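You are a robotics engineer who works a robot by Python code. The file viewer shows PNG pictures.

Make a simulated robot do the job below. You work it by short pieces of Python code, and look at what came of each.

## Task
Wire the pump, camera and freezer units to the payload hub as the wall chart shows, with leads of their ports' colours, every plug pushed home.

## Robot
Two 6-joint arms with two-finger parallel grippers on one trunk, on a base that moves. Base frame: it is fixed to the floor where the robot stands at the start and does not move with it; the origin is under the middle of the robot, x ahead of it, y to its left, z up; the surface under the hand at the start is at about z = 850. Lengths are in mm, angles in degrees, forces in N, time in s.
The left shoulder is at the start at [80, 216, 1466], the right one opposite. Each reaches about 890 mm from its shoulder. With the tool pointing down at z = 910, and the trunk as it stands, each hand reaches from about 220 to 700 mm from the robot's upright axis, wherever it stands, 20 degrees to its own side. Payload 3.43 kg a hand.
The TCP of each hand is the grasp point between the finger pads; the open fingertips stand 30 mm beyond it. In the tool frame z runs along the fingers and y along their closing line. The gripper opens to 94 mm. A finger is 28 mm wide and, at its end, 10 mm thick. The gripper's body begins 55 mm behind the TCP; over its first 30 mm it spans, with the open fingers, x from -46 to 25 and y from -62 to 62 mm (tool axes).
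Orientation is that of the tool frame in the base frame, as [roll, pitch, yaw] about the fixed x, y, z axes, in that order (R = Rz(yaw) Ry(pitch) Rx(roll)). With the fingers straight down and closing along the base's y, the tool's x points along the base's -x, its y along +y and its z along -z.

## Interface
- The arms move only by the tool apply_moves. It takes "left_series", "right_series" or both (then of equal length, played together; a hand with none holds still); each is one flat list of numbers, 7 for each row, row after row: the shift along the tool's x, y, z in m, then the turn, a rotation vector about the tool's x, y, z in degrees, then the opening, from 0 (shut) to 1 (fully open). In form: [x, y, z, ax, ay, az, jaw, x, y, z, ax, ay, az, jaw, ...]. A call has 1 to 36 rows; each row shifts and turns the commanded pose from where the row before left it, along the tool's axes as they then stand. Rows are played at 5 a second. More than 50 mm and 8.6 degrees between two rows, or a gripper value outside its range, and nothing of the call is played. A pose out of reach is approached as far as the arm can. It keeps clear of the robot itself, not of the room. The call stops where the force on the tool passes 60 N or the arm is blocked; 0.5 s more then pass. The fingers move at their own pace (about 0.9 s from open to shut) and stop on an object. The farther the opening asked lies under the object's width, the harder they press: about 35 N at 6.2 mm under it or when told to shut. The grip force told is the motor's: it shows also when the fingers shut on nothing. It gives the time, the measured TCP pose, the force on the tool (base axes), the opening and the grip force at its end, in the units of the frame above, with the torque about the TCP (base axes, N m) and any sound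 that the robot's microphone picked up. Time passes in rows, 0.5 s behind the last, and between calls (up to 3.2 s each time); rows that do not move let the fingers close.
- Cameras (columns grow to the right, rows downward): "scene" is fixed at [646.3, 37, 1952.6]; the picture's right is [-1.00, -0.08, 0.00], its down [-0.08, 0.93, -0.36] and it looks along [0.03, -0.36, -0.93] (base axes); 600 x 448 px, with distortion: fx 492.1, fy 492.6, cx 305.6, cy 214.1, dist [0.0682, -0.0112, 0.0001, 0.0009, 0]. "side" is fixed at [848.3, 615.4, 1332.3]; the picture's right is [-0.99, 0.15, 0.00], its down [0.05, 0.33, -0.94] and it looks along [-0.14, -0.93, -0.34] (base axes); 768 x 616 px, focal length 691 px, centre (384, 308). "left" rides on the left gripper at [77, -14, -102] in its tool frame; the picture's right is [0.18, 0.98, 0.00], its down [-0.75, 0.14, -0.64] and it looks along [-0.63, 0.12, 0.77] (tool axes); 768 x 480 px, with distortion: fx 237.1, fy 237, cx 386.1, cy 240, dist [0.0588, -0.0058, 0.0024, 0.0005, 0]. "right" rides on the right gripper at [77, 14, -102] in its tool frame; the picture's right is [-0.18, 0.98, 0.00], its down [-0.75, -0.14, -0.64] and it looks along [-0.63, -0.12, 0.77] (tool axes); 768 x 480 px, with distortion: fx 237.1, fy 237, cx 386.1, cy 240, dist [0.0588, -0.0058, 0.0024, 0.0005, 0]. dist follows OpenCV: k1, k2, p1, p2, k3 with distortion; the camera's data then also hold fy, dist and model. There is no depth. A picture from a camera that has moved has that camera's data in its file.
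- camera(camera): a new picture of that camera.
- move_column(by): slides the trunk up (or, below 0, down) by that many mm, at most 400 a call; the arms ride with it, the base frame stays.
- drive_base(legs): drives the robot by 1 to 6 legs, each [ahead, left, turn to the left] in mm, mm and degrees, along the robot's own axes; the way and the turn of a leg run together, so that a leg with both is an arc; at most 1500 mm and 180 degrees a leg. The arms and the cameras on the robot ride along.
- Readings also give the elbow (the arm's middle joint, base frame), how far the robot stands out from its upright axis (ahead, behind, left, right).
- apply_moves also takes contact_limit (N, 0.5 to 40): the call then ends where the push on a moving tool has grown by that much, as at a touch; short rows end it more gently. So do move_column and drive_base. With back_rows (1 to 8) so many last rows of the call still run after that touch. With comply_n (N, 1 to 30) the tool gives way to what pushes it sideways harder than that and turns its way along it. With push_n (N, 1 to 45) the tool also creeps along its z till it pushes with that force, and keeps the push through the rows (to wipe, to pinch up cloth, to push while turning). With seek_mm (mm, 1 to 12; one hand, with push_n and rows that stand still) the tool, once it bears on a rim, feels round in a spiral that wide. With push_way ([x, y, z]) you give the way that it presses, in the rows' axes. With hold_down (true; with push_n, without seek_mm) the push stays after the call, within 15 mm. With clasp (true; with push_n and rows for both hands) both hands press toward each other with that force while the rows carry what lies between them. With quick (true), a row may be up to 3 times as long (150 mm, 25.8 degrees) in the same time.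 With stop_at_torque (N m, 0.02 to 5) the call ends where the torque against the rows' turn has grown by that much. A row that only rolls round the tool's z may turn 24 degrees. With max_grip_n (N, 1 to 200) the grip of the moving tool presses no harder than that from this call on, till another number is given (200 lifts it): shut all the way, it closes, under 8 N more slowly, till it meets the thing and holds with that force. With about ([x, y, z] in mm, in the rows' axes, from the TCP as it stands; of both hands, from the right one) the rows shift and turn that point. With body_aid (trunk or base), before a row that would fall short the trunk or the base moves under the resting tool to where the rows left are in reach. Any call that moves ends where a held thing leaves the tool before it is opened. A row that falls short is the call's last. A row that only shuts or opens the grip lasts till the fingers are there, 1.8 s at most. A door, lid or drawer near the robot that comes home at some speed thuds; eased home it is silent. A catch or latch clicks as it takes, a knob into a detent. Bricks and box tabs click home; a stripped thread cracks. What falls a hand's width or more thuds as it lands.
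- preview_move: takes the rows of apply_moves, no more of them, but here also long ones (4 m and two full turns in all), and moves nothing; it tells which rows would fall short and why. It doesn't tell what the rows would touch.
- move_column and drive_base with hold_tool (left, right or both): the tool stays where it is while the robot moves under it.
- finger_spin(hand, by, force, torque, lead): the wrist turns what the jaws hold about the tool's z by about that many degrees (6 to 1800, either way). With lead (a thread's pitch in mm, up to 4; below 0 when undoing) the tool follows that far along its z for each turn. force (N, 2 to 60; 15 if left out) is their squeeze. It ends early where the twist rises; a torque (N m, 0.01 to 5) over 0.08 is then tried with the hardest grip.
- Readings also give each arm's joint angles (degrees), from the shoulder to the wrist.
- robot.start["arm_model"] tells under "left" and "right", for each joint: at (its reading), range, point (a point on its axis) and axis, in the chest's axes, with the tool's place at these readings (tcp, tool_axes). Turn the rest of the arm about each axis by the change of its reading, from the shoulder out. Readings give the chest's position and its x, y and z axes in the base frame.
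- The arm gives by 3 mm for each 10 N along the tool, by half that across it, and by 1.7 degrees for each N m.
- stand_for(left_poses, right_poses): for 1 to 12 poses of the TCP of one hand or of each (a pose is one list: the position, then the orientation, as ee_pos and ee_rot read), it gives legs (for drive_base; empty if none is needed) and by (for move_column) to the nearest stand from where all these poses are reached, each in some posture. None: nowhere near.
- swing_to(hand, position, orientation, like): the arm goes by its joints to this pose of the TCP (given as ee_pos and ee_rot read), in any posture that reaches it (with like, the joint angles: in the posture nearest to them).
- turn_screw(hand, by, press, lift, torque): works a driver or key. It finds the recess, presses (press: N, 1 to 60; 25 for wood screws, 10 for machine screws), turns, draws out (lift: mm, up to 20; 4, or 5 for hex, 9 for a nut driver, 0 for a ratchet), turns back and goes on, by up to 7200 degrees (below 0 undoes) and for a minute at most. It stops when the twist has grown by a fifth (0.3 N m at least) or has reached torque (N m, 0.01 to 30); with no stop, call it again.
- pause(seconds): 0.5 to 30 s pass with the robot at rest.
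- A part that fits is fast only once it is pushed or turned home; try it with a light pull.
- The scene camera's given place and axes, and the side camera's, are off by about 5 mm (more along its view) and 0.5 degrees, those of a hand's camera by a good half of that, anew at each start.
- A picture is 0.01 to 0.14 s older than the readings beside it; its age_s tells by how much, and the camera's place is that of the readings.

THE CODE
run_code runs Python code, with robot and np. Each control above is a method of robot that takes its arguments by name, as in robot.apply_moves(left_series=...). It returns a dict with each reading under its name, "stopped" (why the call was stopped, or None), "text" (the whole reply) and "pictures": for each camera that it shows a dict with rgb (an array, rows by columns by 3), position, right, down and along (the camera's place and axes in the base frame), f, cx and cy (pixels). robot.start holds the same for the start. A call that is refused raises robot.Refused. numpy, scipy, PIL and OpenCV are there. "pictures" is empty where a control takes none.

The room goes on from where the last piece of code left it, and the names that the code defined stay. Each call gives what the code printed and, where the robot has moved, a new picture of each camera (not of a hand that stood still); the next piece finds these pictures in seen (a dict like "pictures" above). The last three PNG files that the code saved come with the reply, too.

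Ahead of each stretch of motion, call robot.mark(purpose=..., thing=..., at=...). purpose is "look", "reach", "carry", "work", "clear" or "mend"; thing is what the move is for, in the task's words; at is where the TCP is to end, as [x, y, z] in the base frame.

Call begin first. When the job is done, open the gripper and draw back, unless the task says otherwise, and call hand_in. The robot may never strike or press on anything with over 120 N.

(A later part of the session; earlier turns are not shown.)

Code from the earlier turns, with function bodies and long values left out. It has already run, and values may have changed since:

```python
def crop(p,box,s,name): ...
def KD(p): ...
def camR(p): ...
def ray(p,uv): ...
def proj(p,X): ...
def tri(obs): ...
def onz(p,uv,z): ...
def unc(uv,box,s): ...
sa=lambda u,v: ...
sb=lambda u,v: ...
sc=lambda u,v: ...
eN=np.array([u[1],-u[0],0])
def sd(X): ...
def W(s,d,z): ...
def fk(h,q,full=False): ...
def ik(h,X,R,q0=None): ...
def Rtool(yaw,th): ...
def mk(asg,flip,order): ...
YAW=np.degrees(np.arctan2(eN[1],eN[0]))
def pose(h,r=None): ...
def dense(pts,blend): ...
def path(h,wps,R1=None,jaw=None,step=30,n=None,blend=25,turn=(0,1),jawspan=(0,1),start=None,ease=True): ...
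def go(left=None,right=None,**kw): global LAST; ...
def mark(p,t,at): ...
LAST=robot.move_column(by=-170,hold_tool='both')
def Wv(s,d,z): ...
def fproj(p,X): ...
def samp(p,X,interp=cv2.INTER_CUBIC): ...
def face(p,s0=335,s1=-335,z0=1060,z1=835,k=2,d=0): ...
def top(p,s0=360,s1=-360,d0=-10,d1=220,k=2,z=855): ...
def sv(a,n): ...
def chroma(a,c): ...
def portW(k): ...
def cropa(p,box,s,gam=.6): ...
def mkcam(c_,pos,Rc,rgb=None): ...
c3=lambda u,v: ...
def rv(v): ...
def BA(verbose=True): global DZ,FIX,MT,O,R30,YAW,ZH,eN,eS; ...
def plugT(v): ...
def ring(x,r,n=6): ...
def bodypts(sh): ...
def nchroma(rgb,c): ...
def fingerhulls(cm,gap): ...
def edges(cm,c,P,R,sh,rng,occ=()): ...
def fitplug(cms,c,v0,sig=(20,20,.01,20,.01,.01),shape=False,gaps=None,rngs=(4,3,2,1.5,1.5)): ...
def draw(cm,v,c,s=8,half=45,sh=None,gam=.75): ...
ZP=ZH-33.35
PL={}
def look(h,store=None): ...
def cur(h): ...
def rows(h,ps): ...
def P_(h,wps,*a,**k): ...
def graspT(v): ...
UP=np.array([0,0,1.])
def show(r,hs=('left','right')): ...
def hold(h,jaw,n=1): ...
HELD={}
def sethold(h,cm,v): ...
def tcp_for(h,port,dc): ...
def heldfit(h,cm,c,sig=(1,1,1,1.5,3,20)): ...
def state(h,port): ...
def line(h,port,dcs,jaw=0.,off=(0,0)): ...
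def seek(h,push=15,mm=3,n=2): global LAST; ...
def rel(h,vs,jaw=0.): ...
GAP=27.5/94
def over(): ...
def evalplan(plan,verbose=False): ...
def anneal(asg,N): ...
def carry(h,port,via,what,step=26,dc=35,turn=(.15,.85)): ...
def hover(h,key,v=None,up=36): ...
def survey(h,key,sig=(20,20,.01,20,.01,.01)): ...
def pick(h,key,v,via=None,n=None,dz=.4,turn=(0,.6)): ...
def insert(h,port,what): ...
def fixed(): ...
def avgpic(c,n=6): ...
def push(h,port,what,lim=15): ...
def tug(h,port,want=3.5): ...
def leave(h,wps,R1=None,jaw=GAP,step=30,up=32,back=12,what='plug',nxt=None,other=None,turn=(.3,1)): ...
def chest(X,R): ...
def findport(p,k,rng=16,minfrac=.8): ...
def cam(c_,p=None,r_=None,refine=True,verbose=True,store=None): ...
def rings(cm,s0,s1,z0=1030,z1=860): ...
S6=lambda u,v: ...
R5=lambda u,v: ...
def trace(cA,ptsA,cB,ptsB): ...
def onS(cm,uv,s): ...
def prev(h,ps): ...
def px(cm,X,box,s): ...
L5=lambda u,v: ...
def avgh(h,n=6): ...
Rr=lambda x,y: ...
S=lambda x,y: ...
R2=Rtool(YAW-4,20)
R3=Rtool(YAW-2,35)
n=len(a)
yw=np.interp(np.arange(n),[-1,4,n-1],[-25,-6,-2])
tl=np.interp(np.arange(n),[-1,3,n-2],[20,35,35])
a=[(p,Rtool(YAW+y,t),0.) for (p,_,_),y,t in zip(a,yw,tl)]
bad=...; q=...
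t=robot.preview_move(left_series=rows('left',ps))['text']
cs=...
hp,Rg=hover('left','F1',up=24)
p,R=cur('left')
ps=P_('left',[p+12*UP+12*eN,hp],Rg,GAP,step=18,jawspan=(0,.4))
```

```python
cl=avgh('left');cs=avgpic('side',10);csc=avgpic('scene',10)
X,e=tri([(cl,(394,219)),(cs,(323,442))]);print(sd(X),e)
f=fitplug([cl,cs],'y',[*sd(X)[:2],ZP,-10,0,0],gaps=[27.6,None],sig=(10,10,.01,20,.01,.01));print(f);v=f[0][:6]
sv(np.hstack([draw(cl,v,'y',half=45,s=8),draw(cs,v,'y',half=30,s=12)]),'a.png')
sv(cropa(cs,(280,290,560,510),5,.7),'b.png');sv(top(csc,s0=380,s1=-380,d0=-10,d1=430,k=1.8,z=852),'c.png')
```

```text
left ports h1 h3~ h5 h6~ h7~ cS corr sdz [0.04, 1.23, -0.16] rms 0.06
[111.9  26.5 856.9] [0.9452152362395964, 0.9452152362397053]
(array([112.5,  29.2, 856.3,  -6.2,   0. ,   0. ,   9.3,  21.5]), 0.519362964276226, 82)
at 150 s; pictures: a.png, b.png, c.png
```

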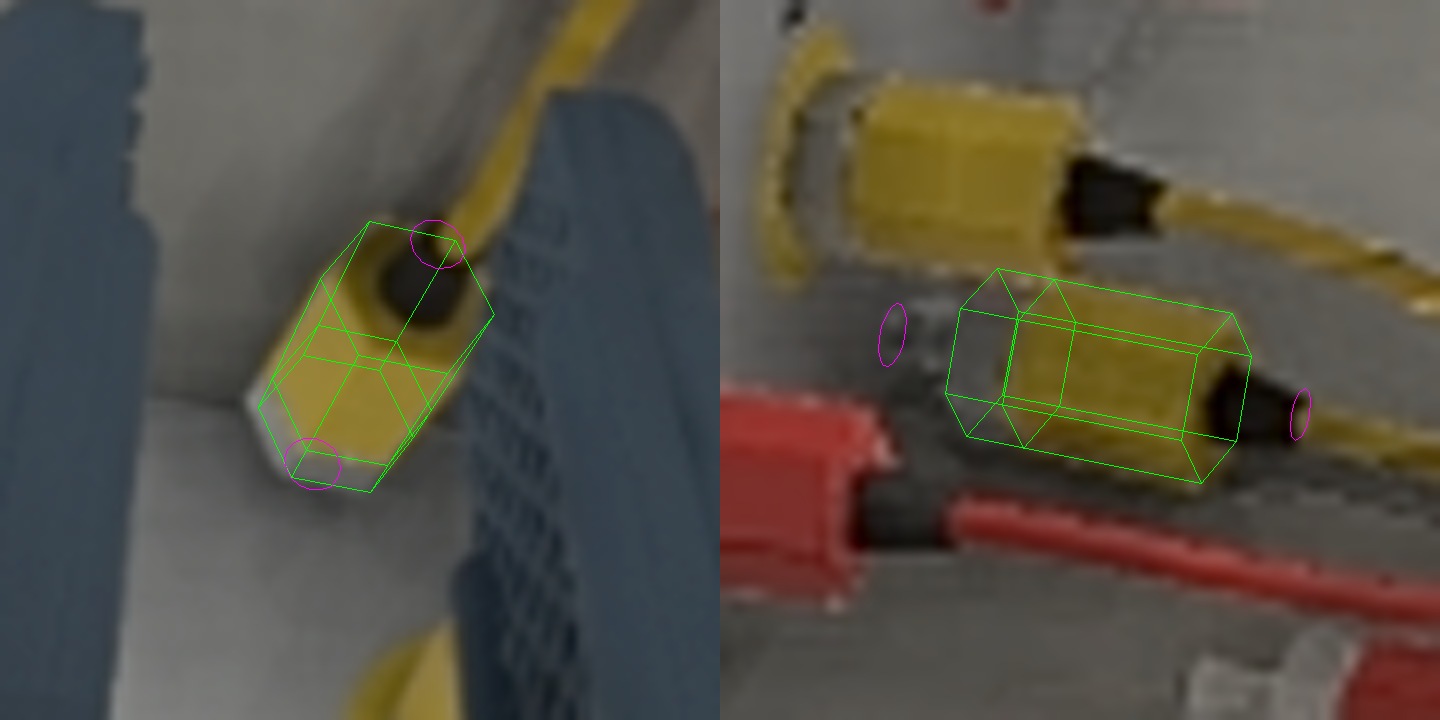

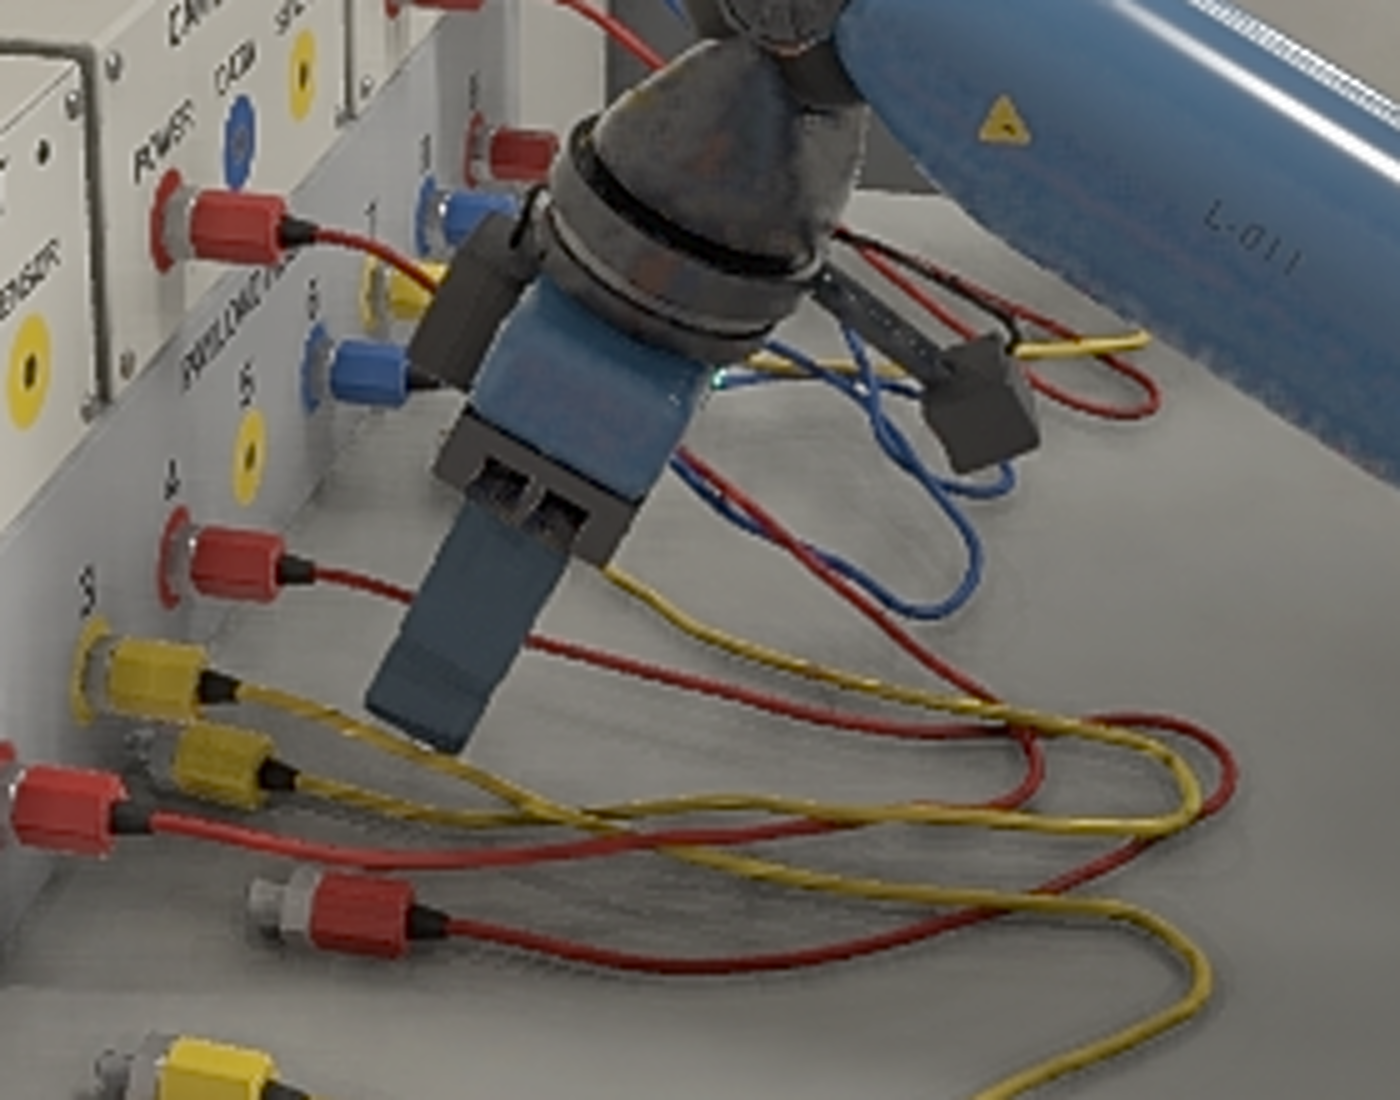

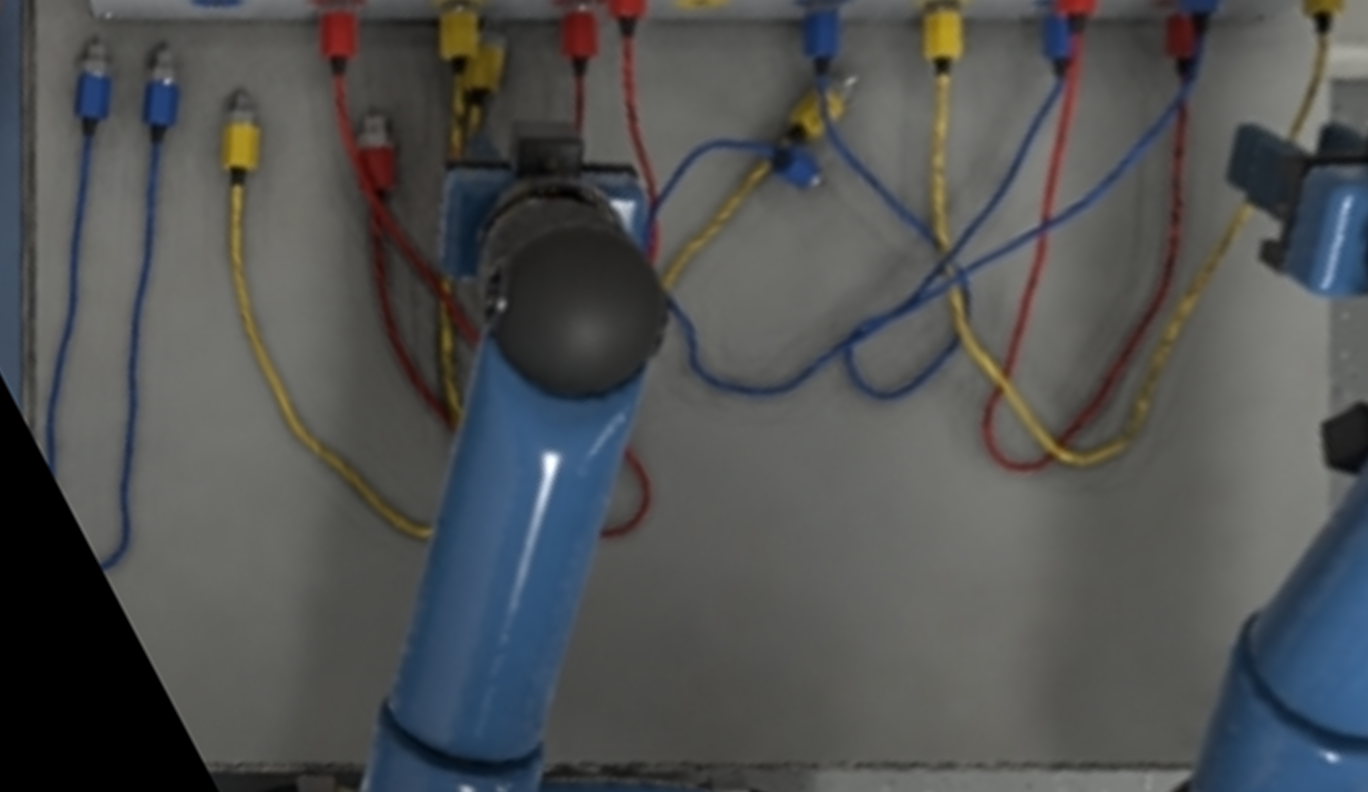

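```python
S=lambda x,y:(280+x/5,290+y/5)
print('F');TF=trace(cl,[(410,195),(421,178),(430,160),(439,128),(447,92),(456,45),(466,3)],cs,[S(*p) for p in [(295,778),(350,795),(420,815),(490,823),(560,820),(650,808),(750,800),(850,812)]])
print('B');TB=trace(cl,[(443,201),(455,177),(479,144),(500,97),(512,70),(545,8)],cs,[S(*p) for p in [(240,690),(310,708),(400,745),(480,778),(560,810),(700,855),(850,890)]])
a=cropa(cl,(330,0,580,260),4.5,.7);sv(a,'a.png')
def onz(cm,uv,z):
    o,v=ray(cm,uv);return sd(o+v*(z-o[2])/v[2])
for uv in [(410,195),(421,178),(430,160),(439,128),(447,92)]: print(onz(cl,uv,852),onz(cl,uv,856))
```

```text
F
[117.8  60.4 855.6] miss 0.1 at 18
[120.9  78.6 854.4] miss 0.1 at 46
[122.   95.4 854. ] miss 0.0 at 71
[119.3 118.9 855.4] miss 0.1 at 108
[115.6 139.4 859.1] miss 0.1 at 135
[112.1 156.5 861.3] miss 0.1 at 155
[110.3 167.9 863.1] miss 0.1 at 168
B
[132.   89.4 878.2] miss 0.0 at 75
[132.7 105.9 873.6] miss 0.1 at 101
[136.2 125.6 870.1] miss 0.0 at 131
[135.2 145.  865.3] miss 0.2 at 150
[134.8 153.5 863.1] miss 0.2 at 158
[135.  169.2 860.6] miss 0.0 at 172
[118.7  55.5 852. ] [117.6  60.8 856. ]
[121.6  76.1 852. ] [120.5  80.7 856. ]
[122.6  93.4 852. ] [121.4  97.4 856. ]
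[120.3 116.3 852. ] [119.2 119.5 856. ]
[117.4 135.  852. ] [116.4 137.4 856. ]
at 150 s; pictures: a.png
```

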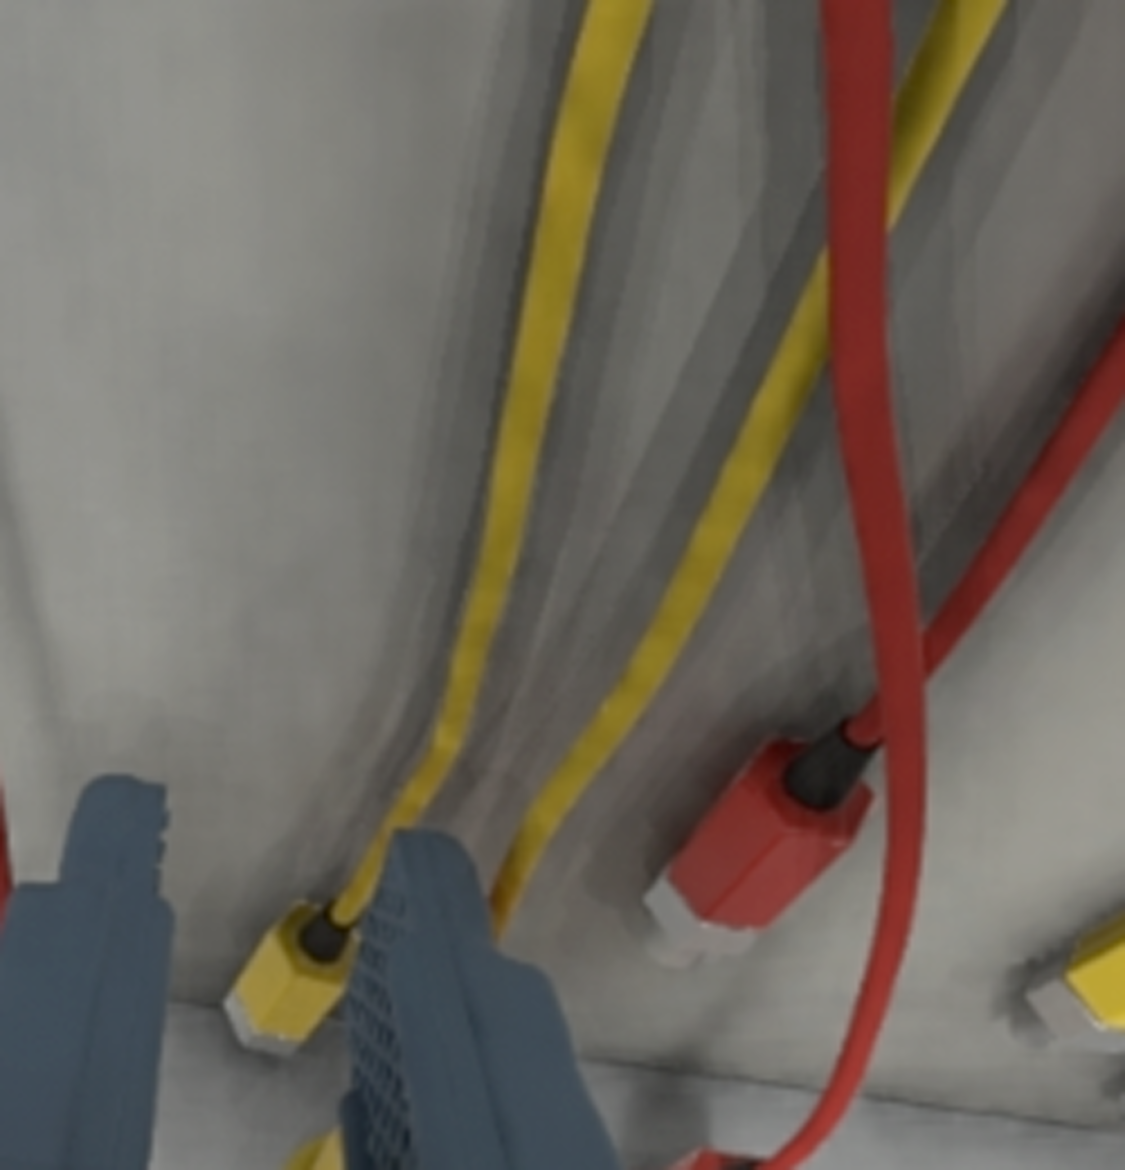

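```python
cl=look('left')
Rq=Rtool(YAW-5,12);jq=GAP*16/27.5
mark('mend','yellow lead (pump sensor), pull plug out from under h3',W(119,76,883))
ps=P_('left',[W(103,79,893.5)],Rq,jq,n=3)+[(W(111,77,893),Rq,jq),(W(118.5,76,892),Rq,jq),(W(119,76,886),Rq,jq),(W(119,76,883),Rq,jq),(W(119,76,883),Rq,0.)]
go(left=ps)
cl=look('left');sv(cropa(cl,(260,60,560,300),4.5,.7),'a.png')
if 1.5<LAST['left_finger_gap']<5:
    Rq2=Rtool(YAW+2,18)
    go(left=P_('left',[W(112,88,886),W(99,116,886)],Rq2,0.,step=12))
    cl=look('left');cs=avgpic('side',8);sv(cropa(cs,(280,290,560,510),5,.7),'b.png');sv(over(),'c.png')
```

```text
left ports h1 h3~ h5 h6~ h7~ cS corr sdz [0.05, 1.22, -0.16] rms 0.06
t 152.1 stopped: None
  left sdz [118.   76.7 882.8] rot(s,n,z) [13.   0.7 -4.9] F(s,n,z) [-1.2 -0.8  1.3] gap 2.6 grip 35.2
left ports h6~ corr sdz [-0.01, 0.24, -0.57] rms 0.02
t 153.5 stopped: None
  left sdz [ 99.6 116.4 885.2] rot(s,n,z) [7.1 0.1 2.3] F(s,n,z) [-0.4 -0.1 -1. ] gap 2.6 grip 34.7
left ports h6~ h7~ cS~ corr sdz [-0.7, -0.06, 0.43] rms 0.13
at 154 s; pictures: scene, left, side, a.png, b.png, c.png
```

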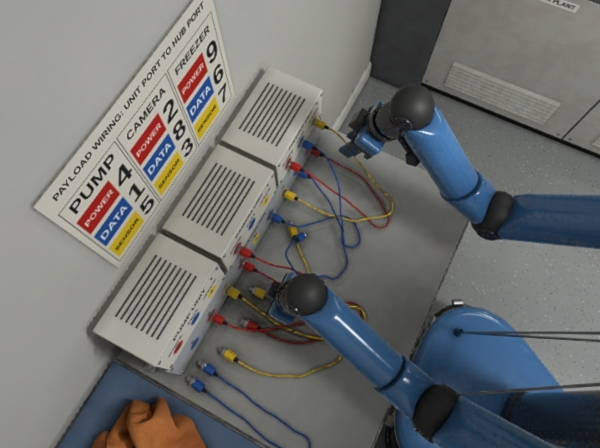

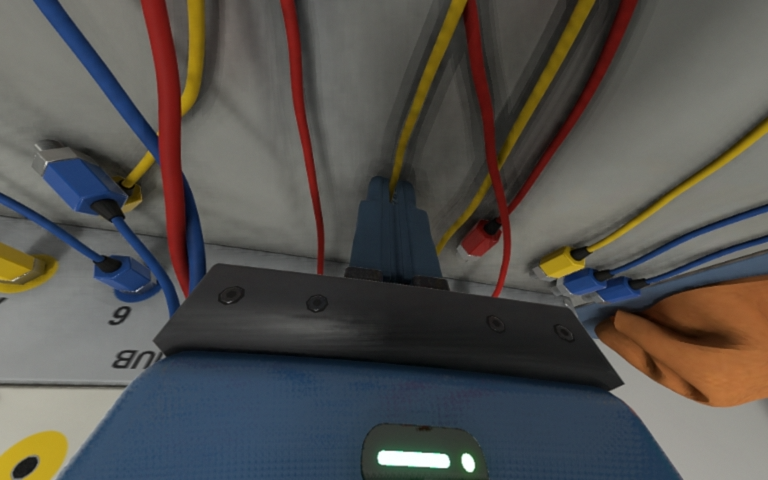

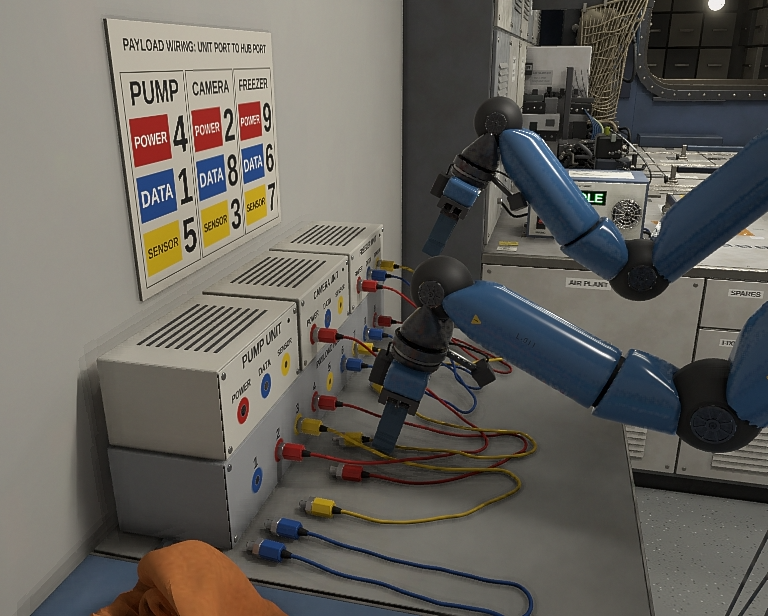

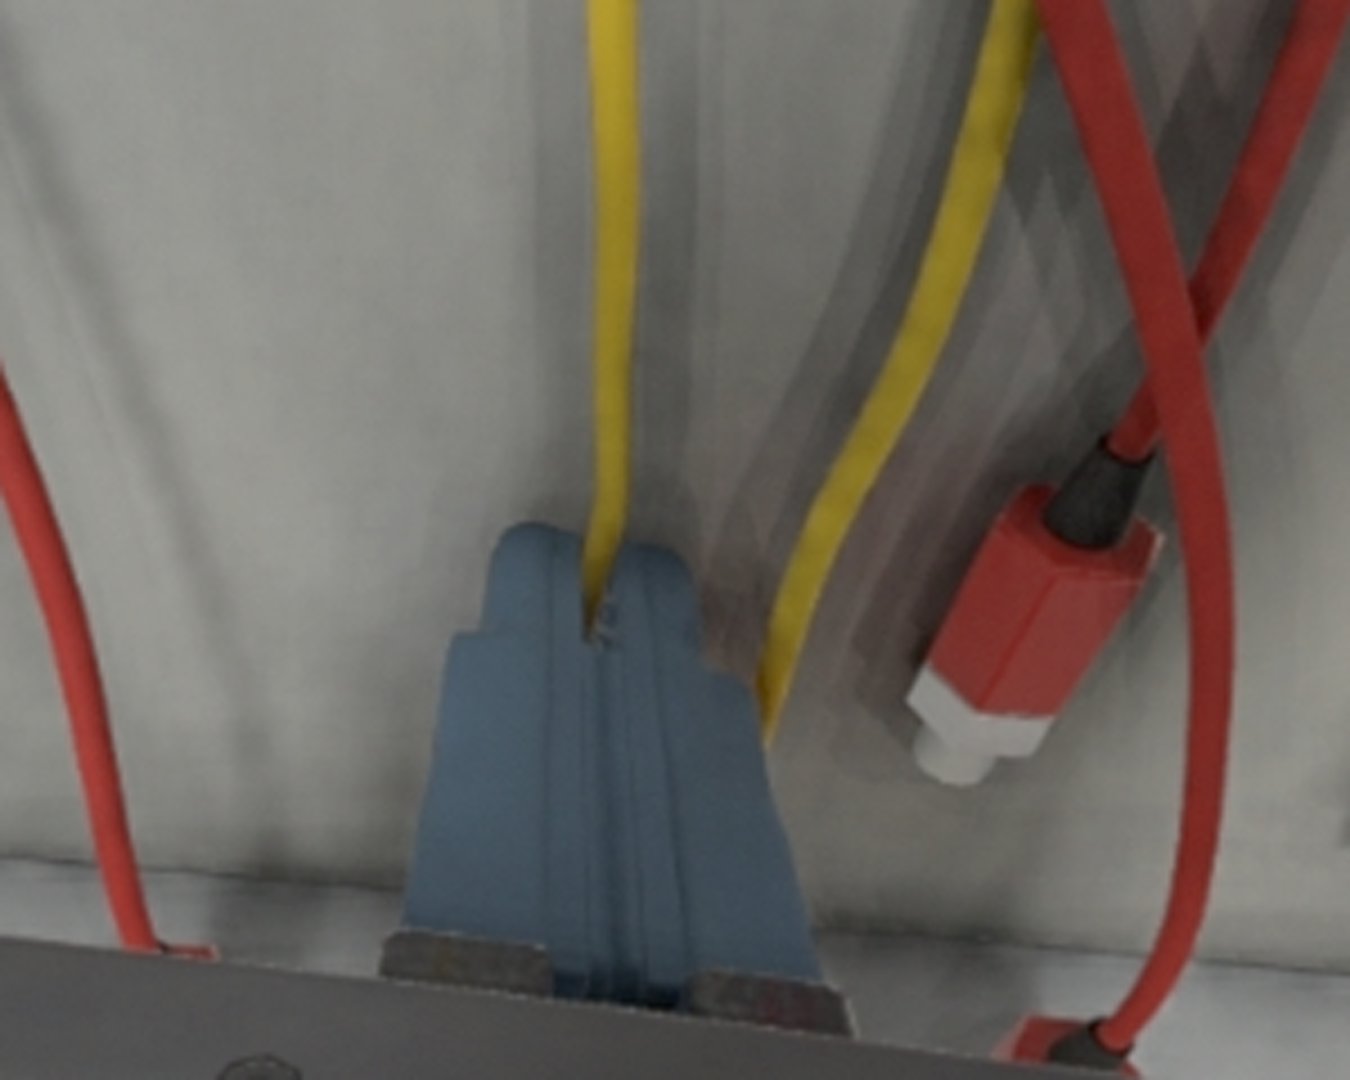

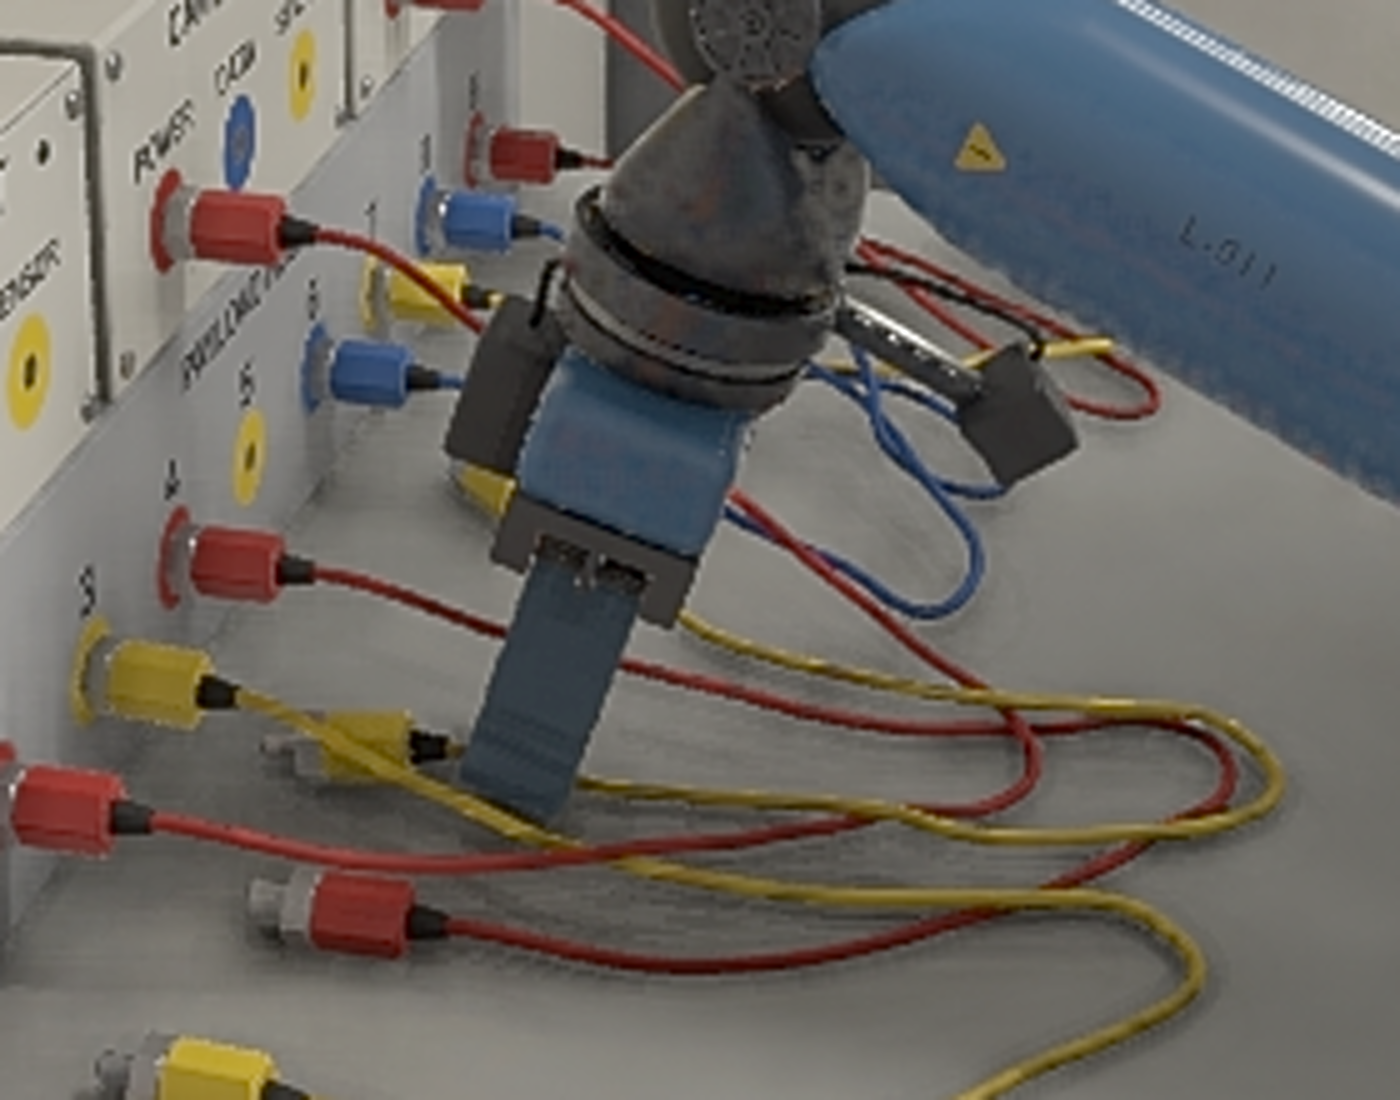

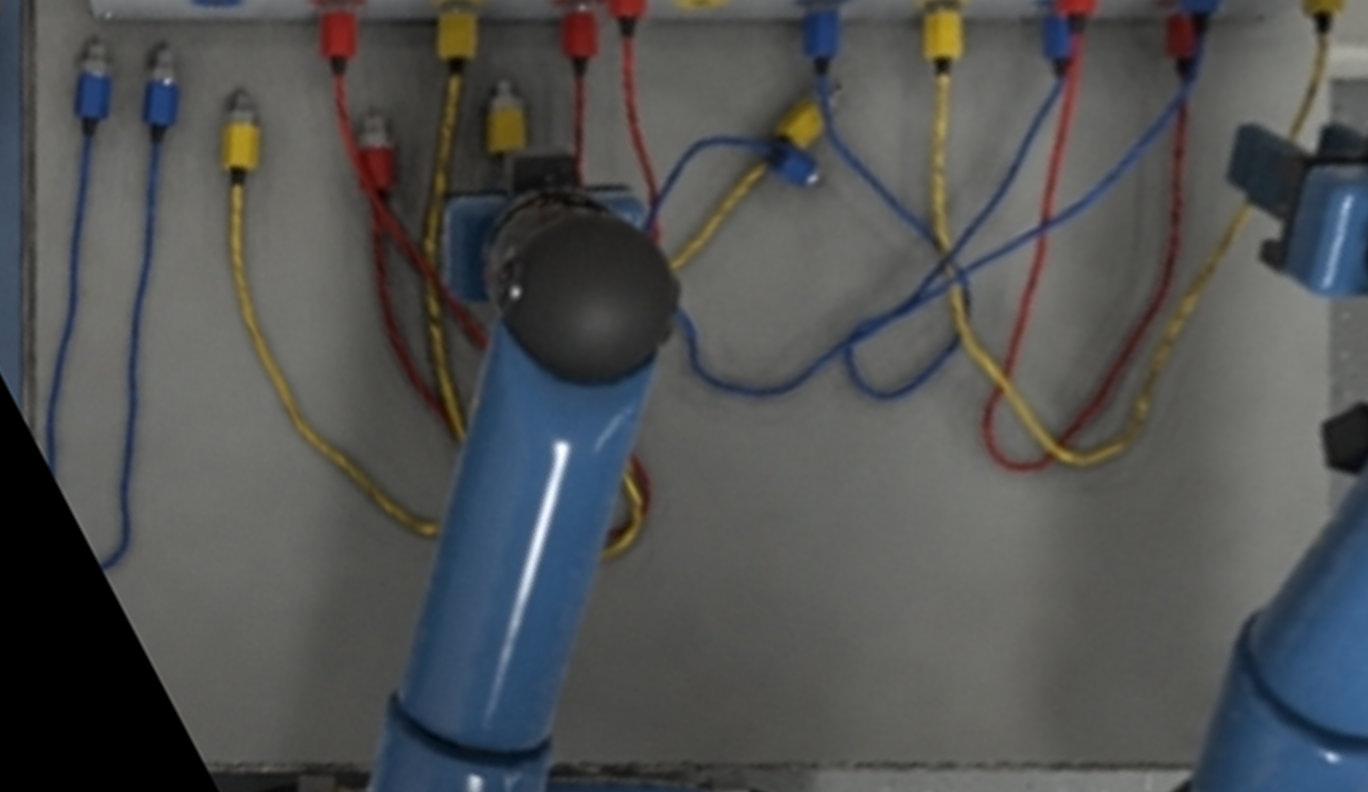

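```python
PL['F1']=np.array([99.5,62,ZP,1,0,0])
g,Rg,ax=graspT(PL['F1'])
mark('reach','yellow lead plug for pump sensor',g)
p,R=cur('left')
go(left=[(p+1*UP,R,GAP)])
cl=avgh('left');cs=avgpic('side',8)
f=fitplug([cl,cs],'y',PL['F1'],gaps=[LAST['left_finger_gap'],None],sig=(10,10,.01,20,.01,.01));print(f);v=f[0][:6]
sv(np.hstack([draw(cl,v,'y',half=45,s=8),draw(cs,v,'y',half=30,s=12)]),'a.png');sv(over(),'b.png')
```

```text
t 154.3 stopped: None
  left sdz [ 99.7 115.9 885.7] rot(s,n,z) [7.2 0.1 2.2] F(s,n,z) [-0.5  0.8 -0.1] gap 27.6 grip 0.0
left ports h6~ h7~ cS~ corr sdz [-0.67, -0.17, 0.44] rms 0.12
(array([ 99.7,  58.1, 856.3,  -7.7,   0. ,  -0. ,   9.3,  21.5]), 0.40232718763576897, 90)
at 154 s; pictures: scene, left, side, a.png, b.png
```

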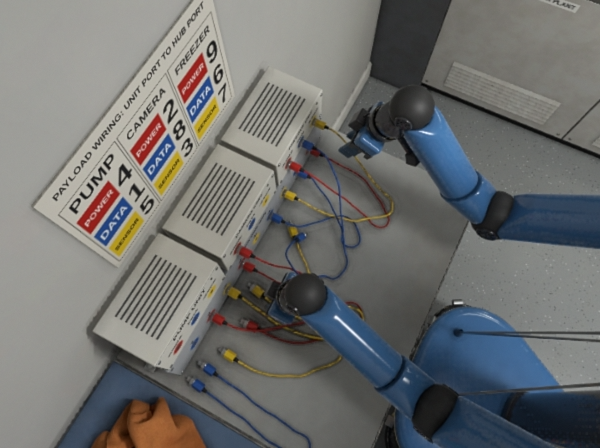

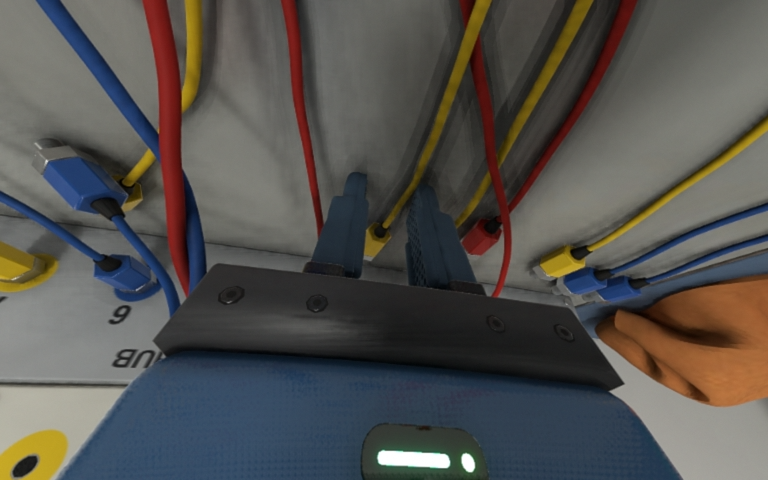

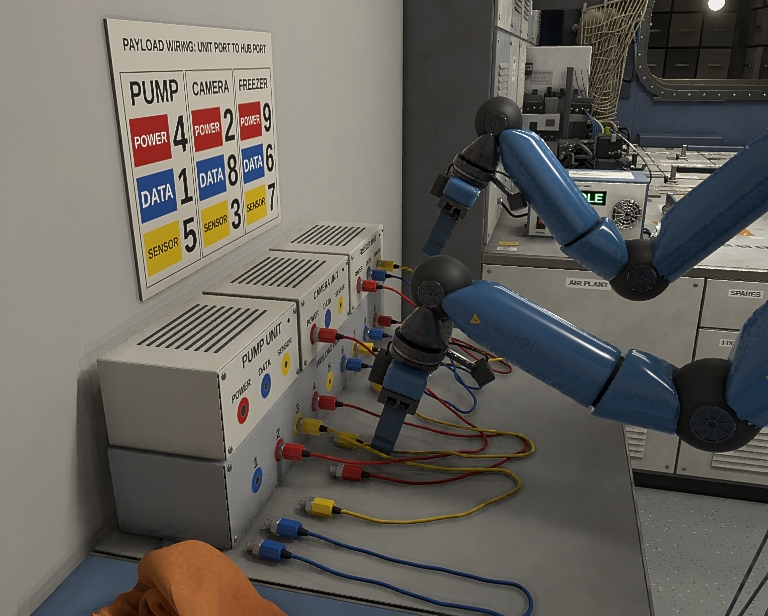

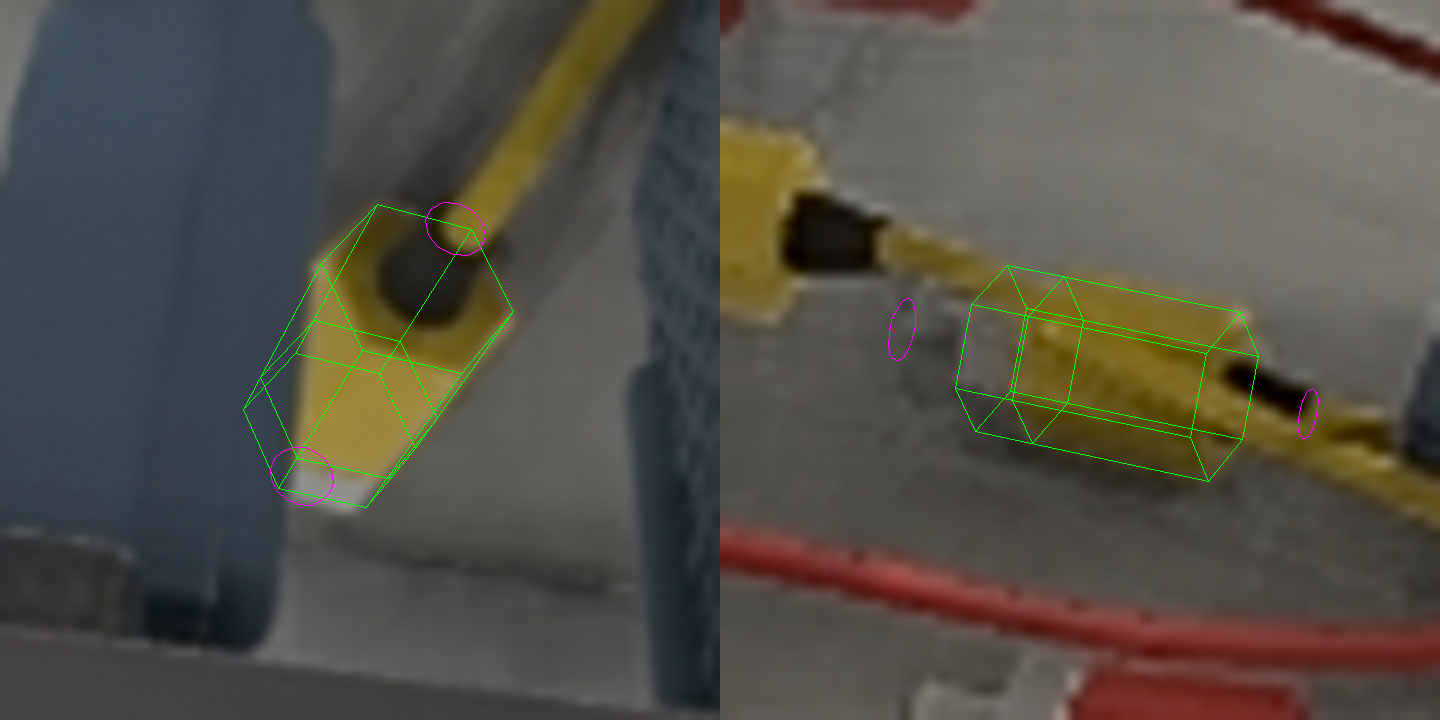

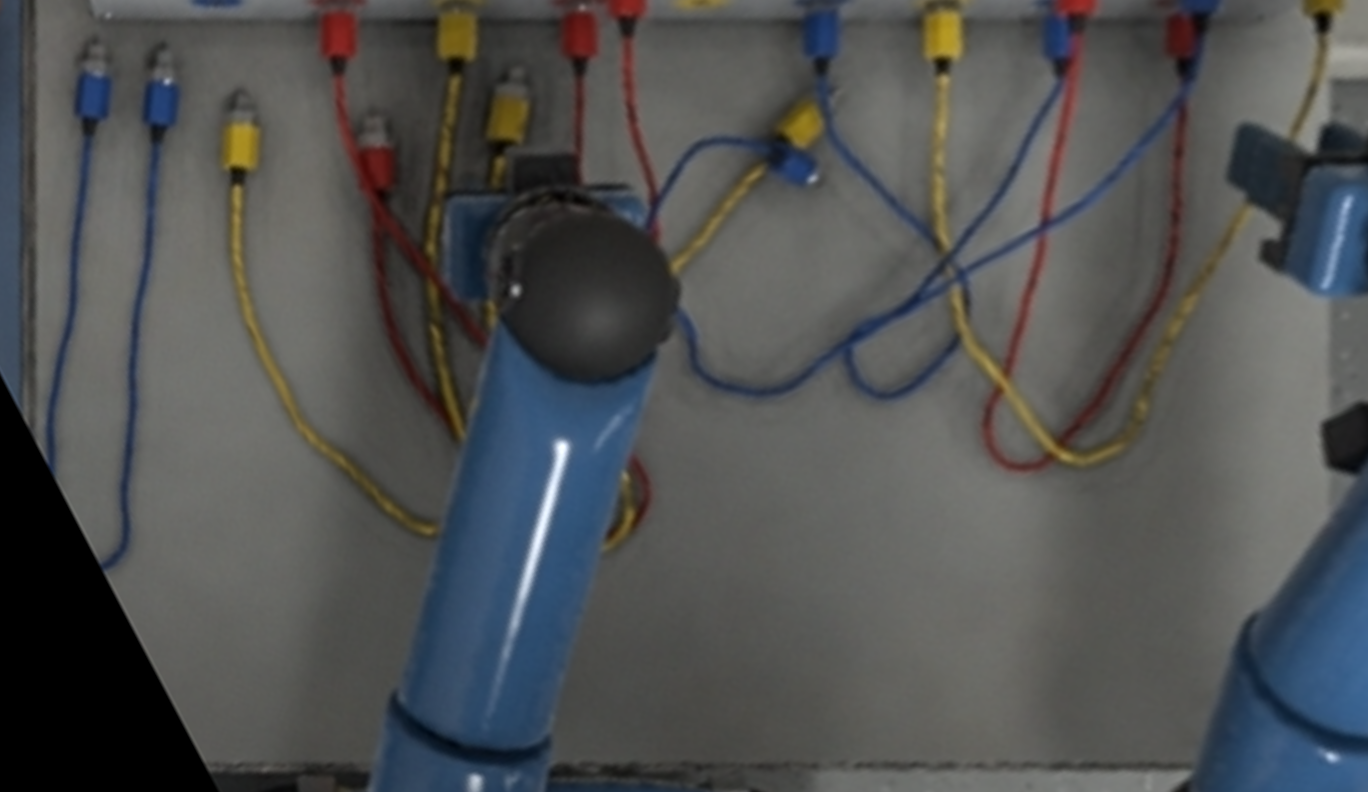

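```python
v=np.array([99.7,58.1,ZP,-8.5,0,0]);PL['F1']=v
g,Rg,ax=graspT(v);cl=look('left')
go(left=P_('left',[g-36*ax+4*UP,g-17*ax+3*UP],Rg,GAP,step=14,blend=8))
cm,v=survey('left','F1')
```

```text
left ports h6~ h7~ cS~ corr sdz [-0.67, -0.16, 0.43] rms 0.12
t 155.4 stopped: None
  left sdz [104.6  83.2 886.7] rot(s,n,z) [-0.   0.  -8.6] F(s,n,z) [-0.1  0.1 -0.9] gap 27.6 grip 0.0
left ports h1 h5~ h6~ cS~ corr sdz [0.19, 0.23, -0.09] rms 0.07
F1 was [ 99.7  58.1 856.3  -8.5] now [ 99.   53.1 856.3 -11.9] 0.55 74
at 155 s; pictures: scene, left, side, a.png, b.png
```

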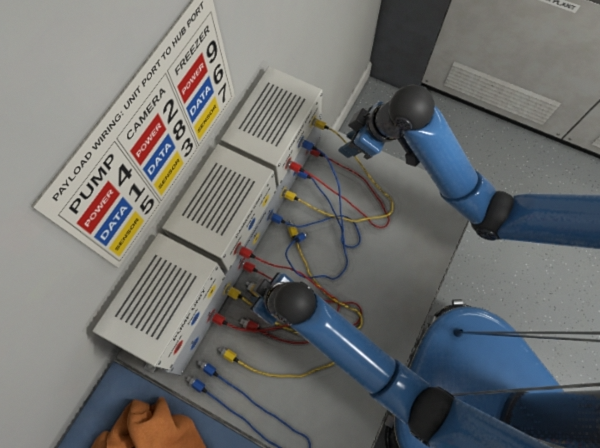

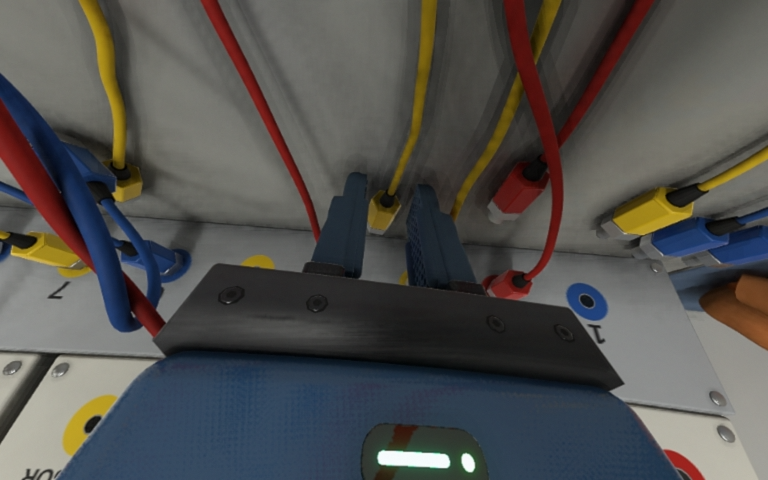

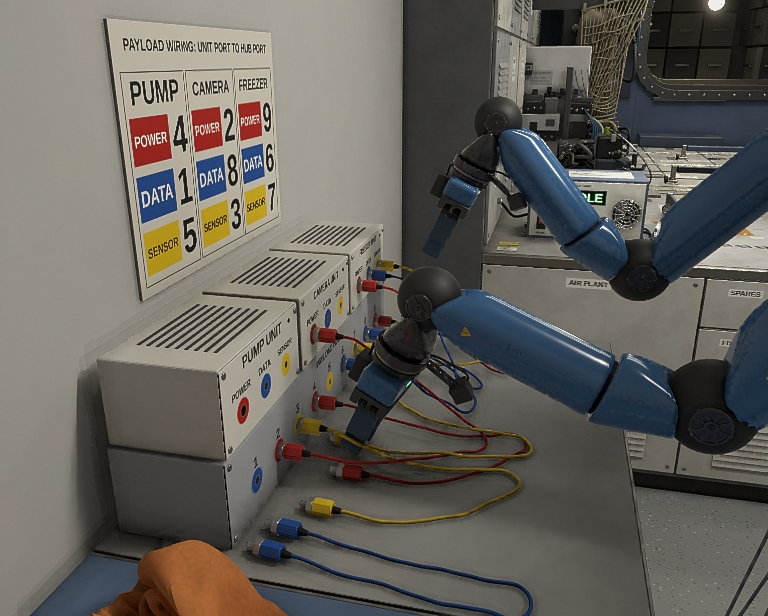

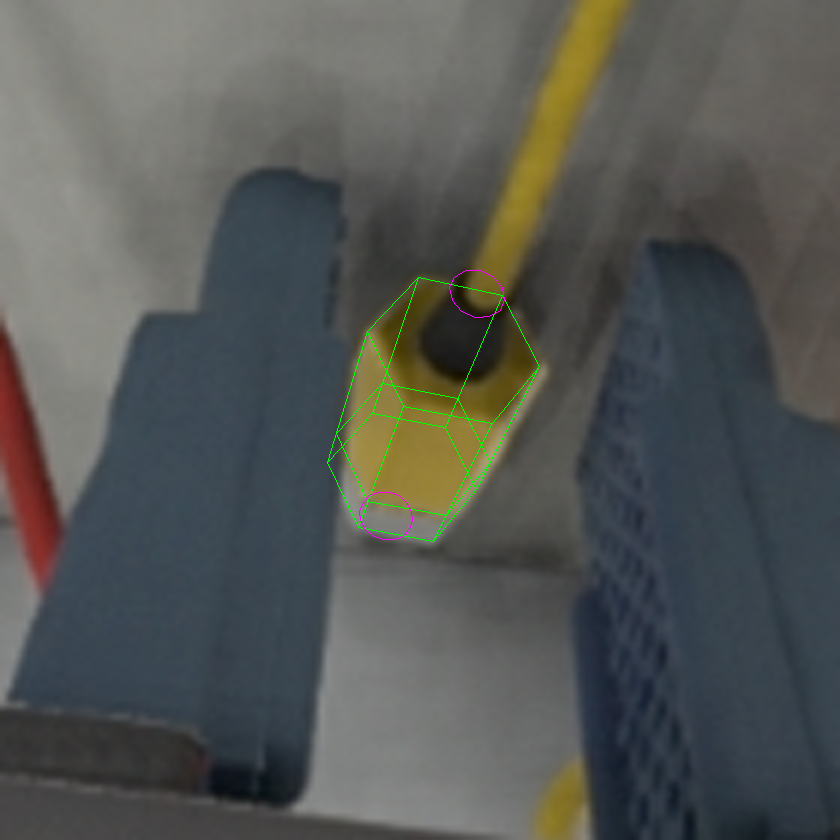

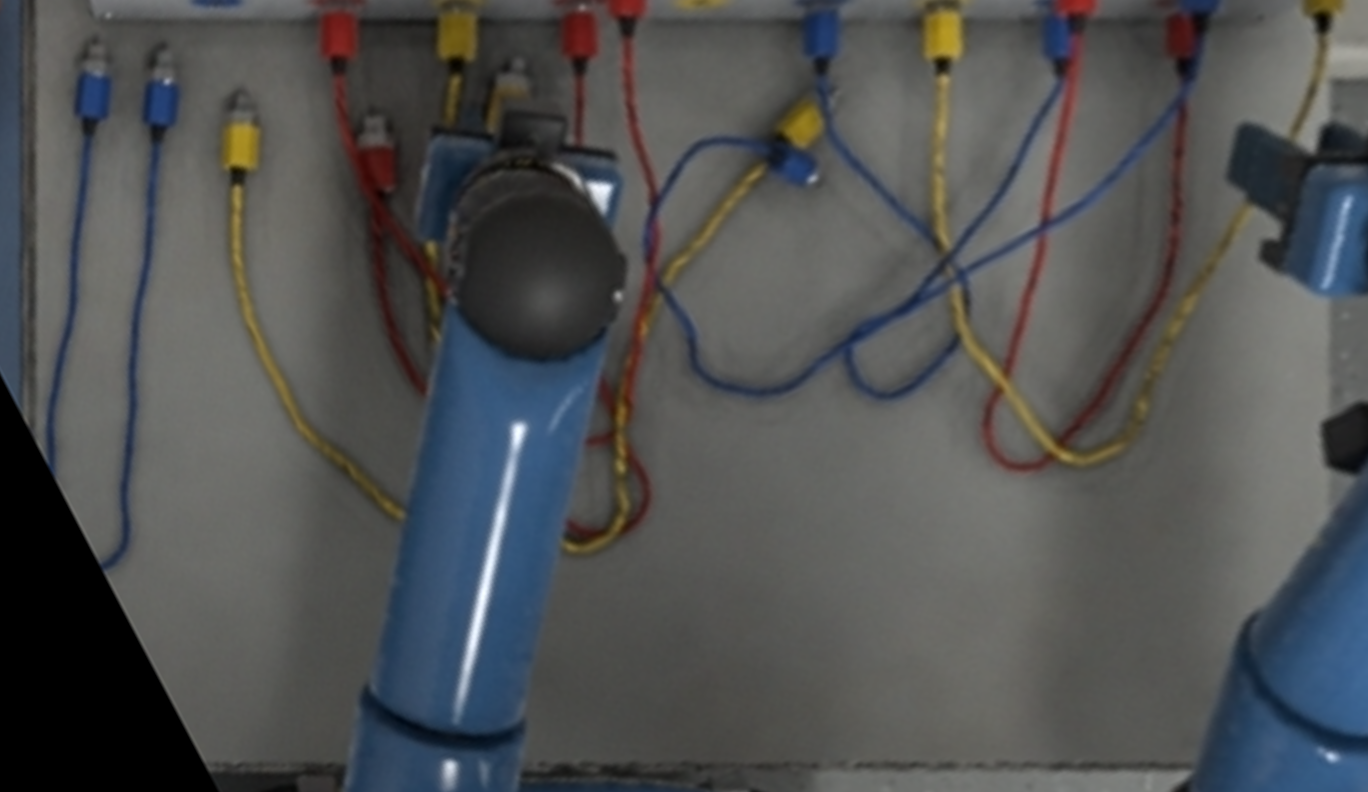

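```python
v[3]=-11;g,Rg,ax=graspT(v)
cm=pick('left','F1',v,via=[g-9*ax+2*UP],n=3)
v0,vf=heldfit('left',cm,'y')
p,R=cur('left');ve=np.array([*sd(p+R@HELD['left']),-11,0,0])
f=fitplug([cm],'y',ve,gaps=[LAST['left_finger_gap']],sig=(1,3,1,2,.01,20));print(ve,f)
sv(np.hstack([draw(cm,ve,'y',half=45,s=8),draw(cm,f[0][:6],'y',half=45,s=8)]),'a.png')
```

```text
t 157.1 stopped: None
  left sdz [103.5  62.6 883.6] rot(s,n,z) [ -0.1  -0.3 -11. ] F(s,n,z) [ 1.5 -0.6  2.3] gap 18.0 grip 35.0
left ports h1 h2~ h5~ h6~ h7~ cS~ corr sdz [-1.32, 0.94, -0.69] rms 0.07
lateral offset before closing -1.1
in hand (s,n,z) [  0.   10.9 -26.6]
expected [100.   52.9 856.3 -11.    0.1   0. ] fit [ 99.8  53.1 856.8 -12.6   3.9  -1. ] 0.26 29
[100.   52.9 856.3 -11.    0.    0. ] (array([100. ,  55.2, 858.4, -12.7,   0. ,  -1.8,   9.3,  21.5]), 0.29187073998641133, 29)
at 157 s; pictures: scene, left, side, a.png
```

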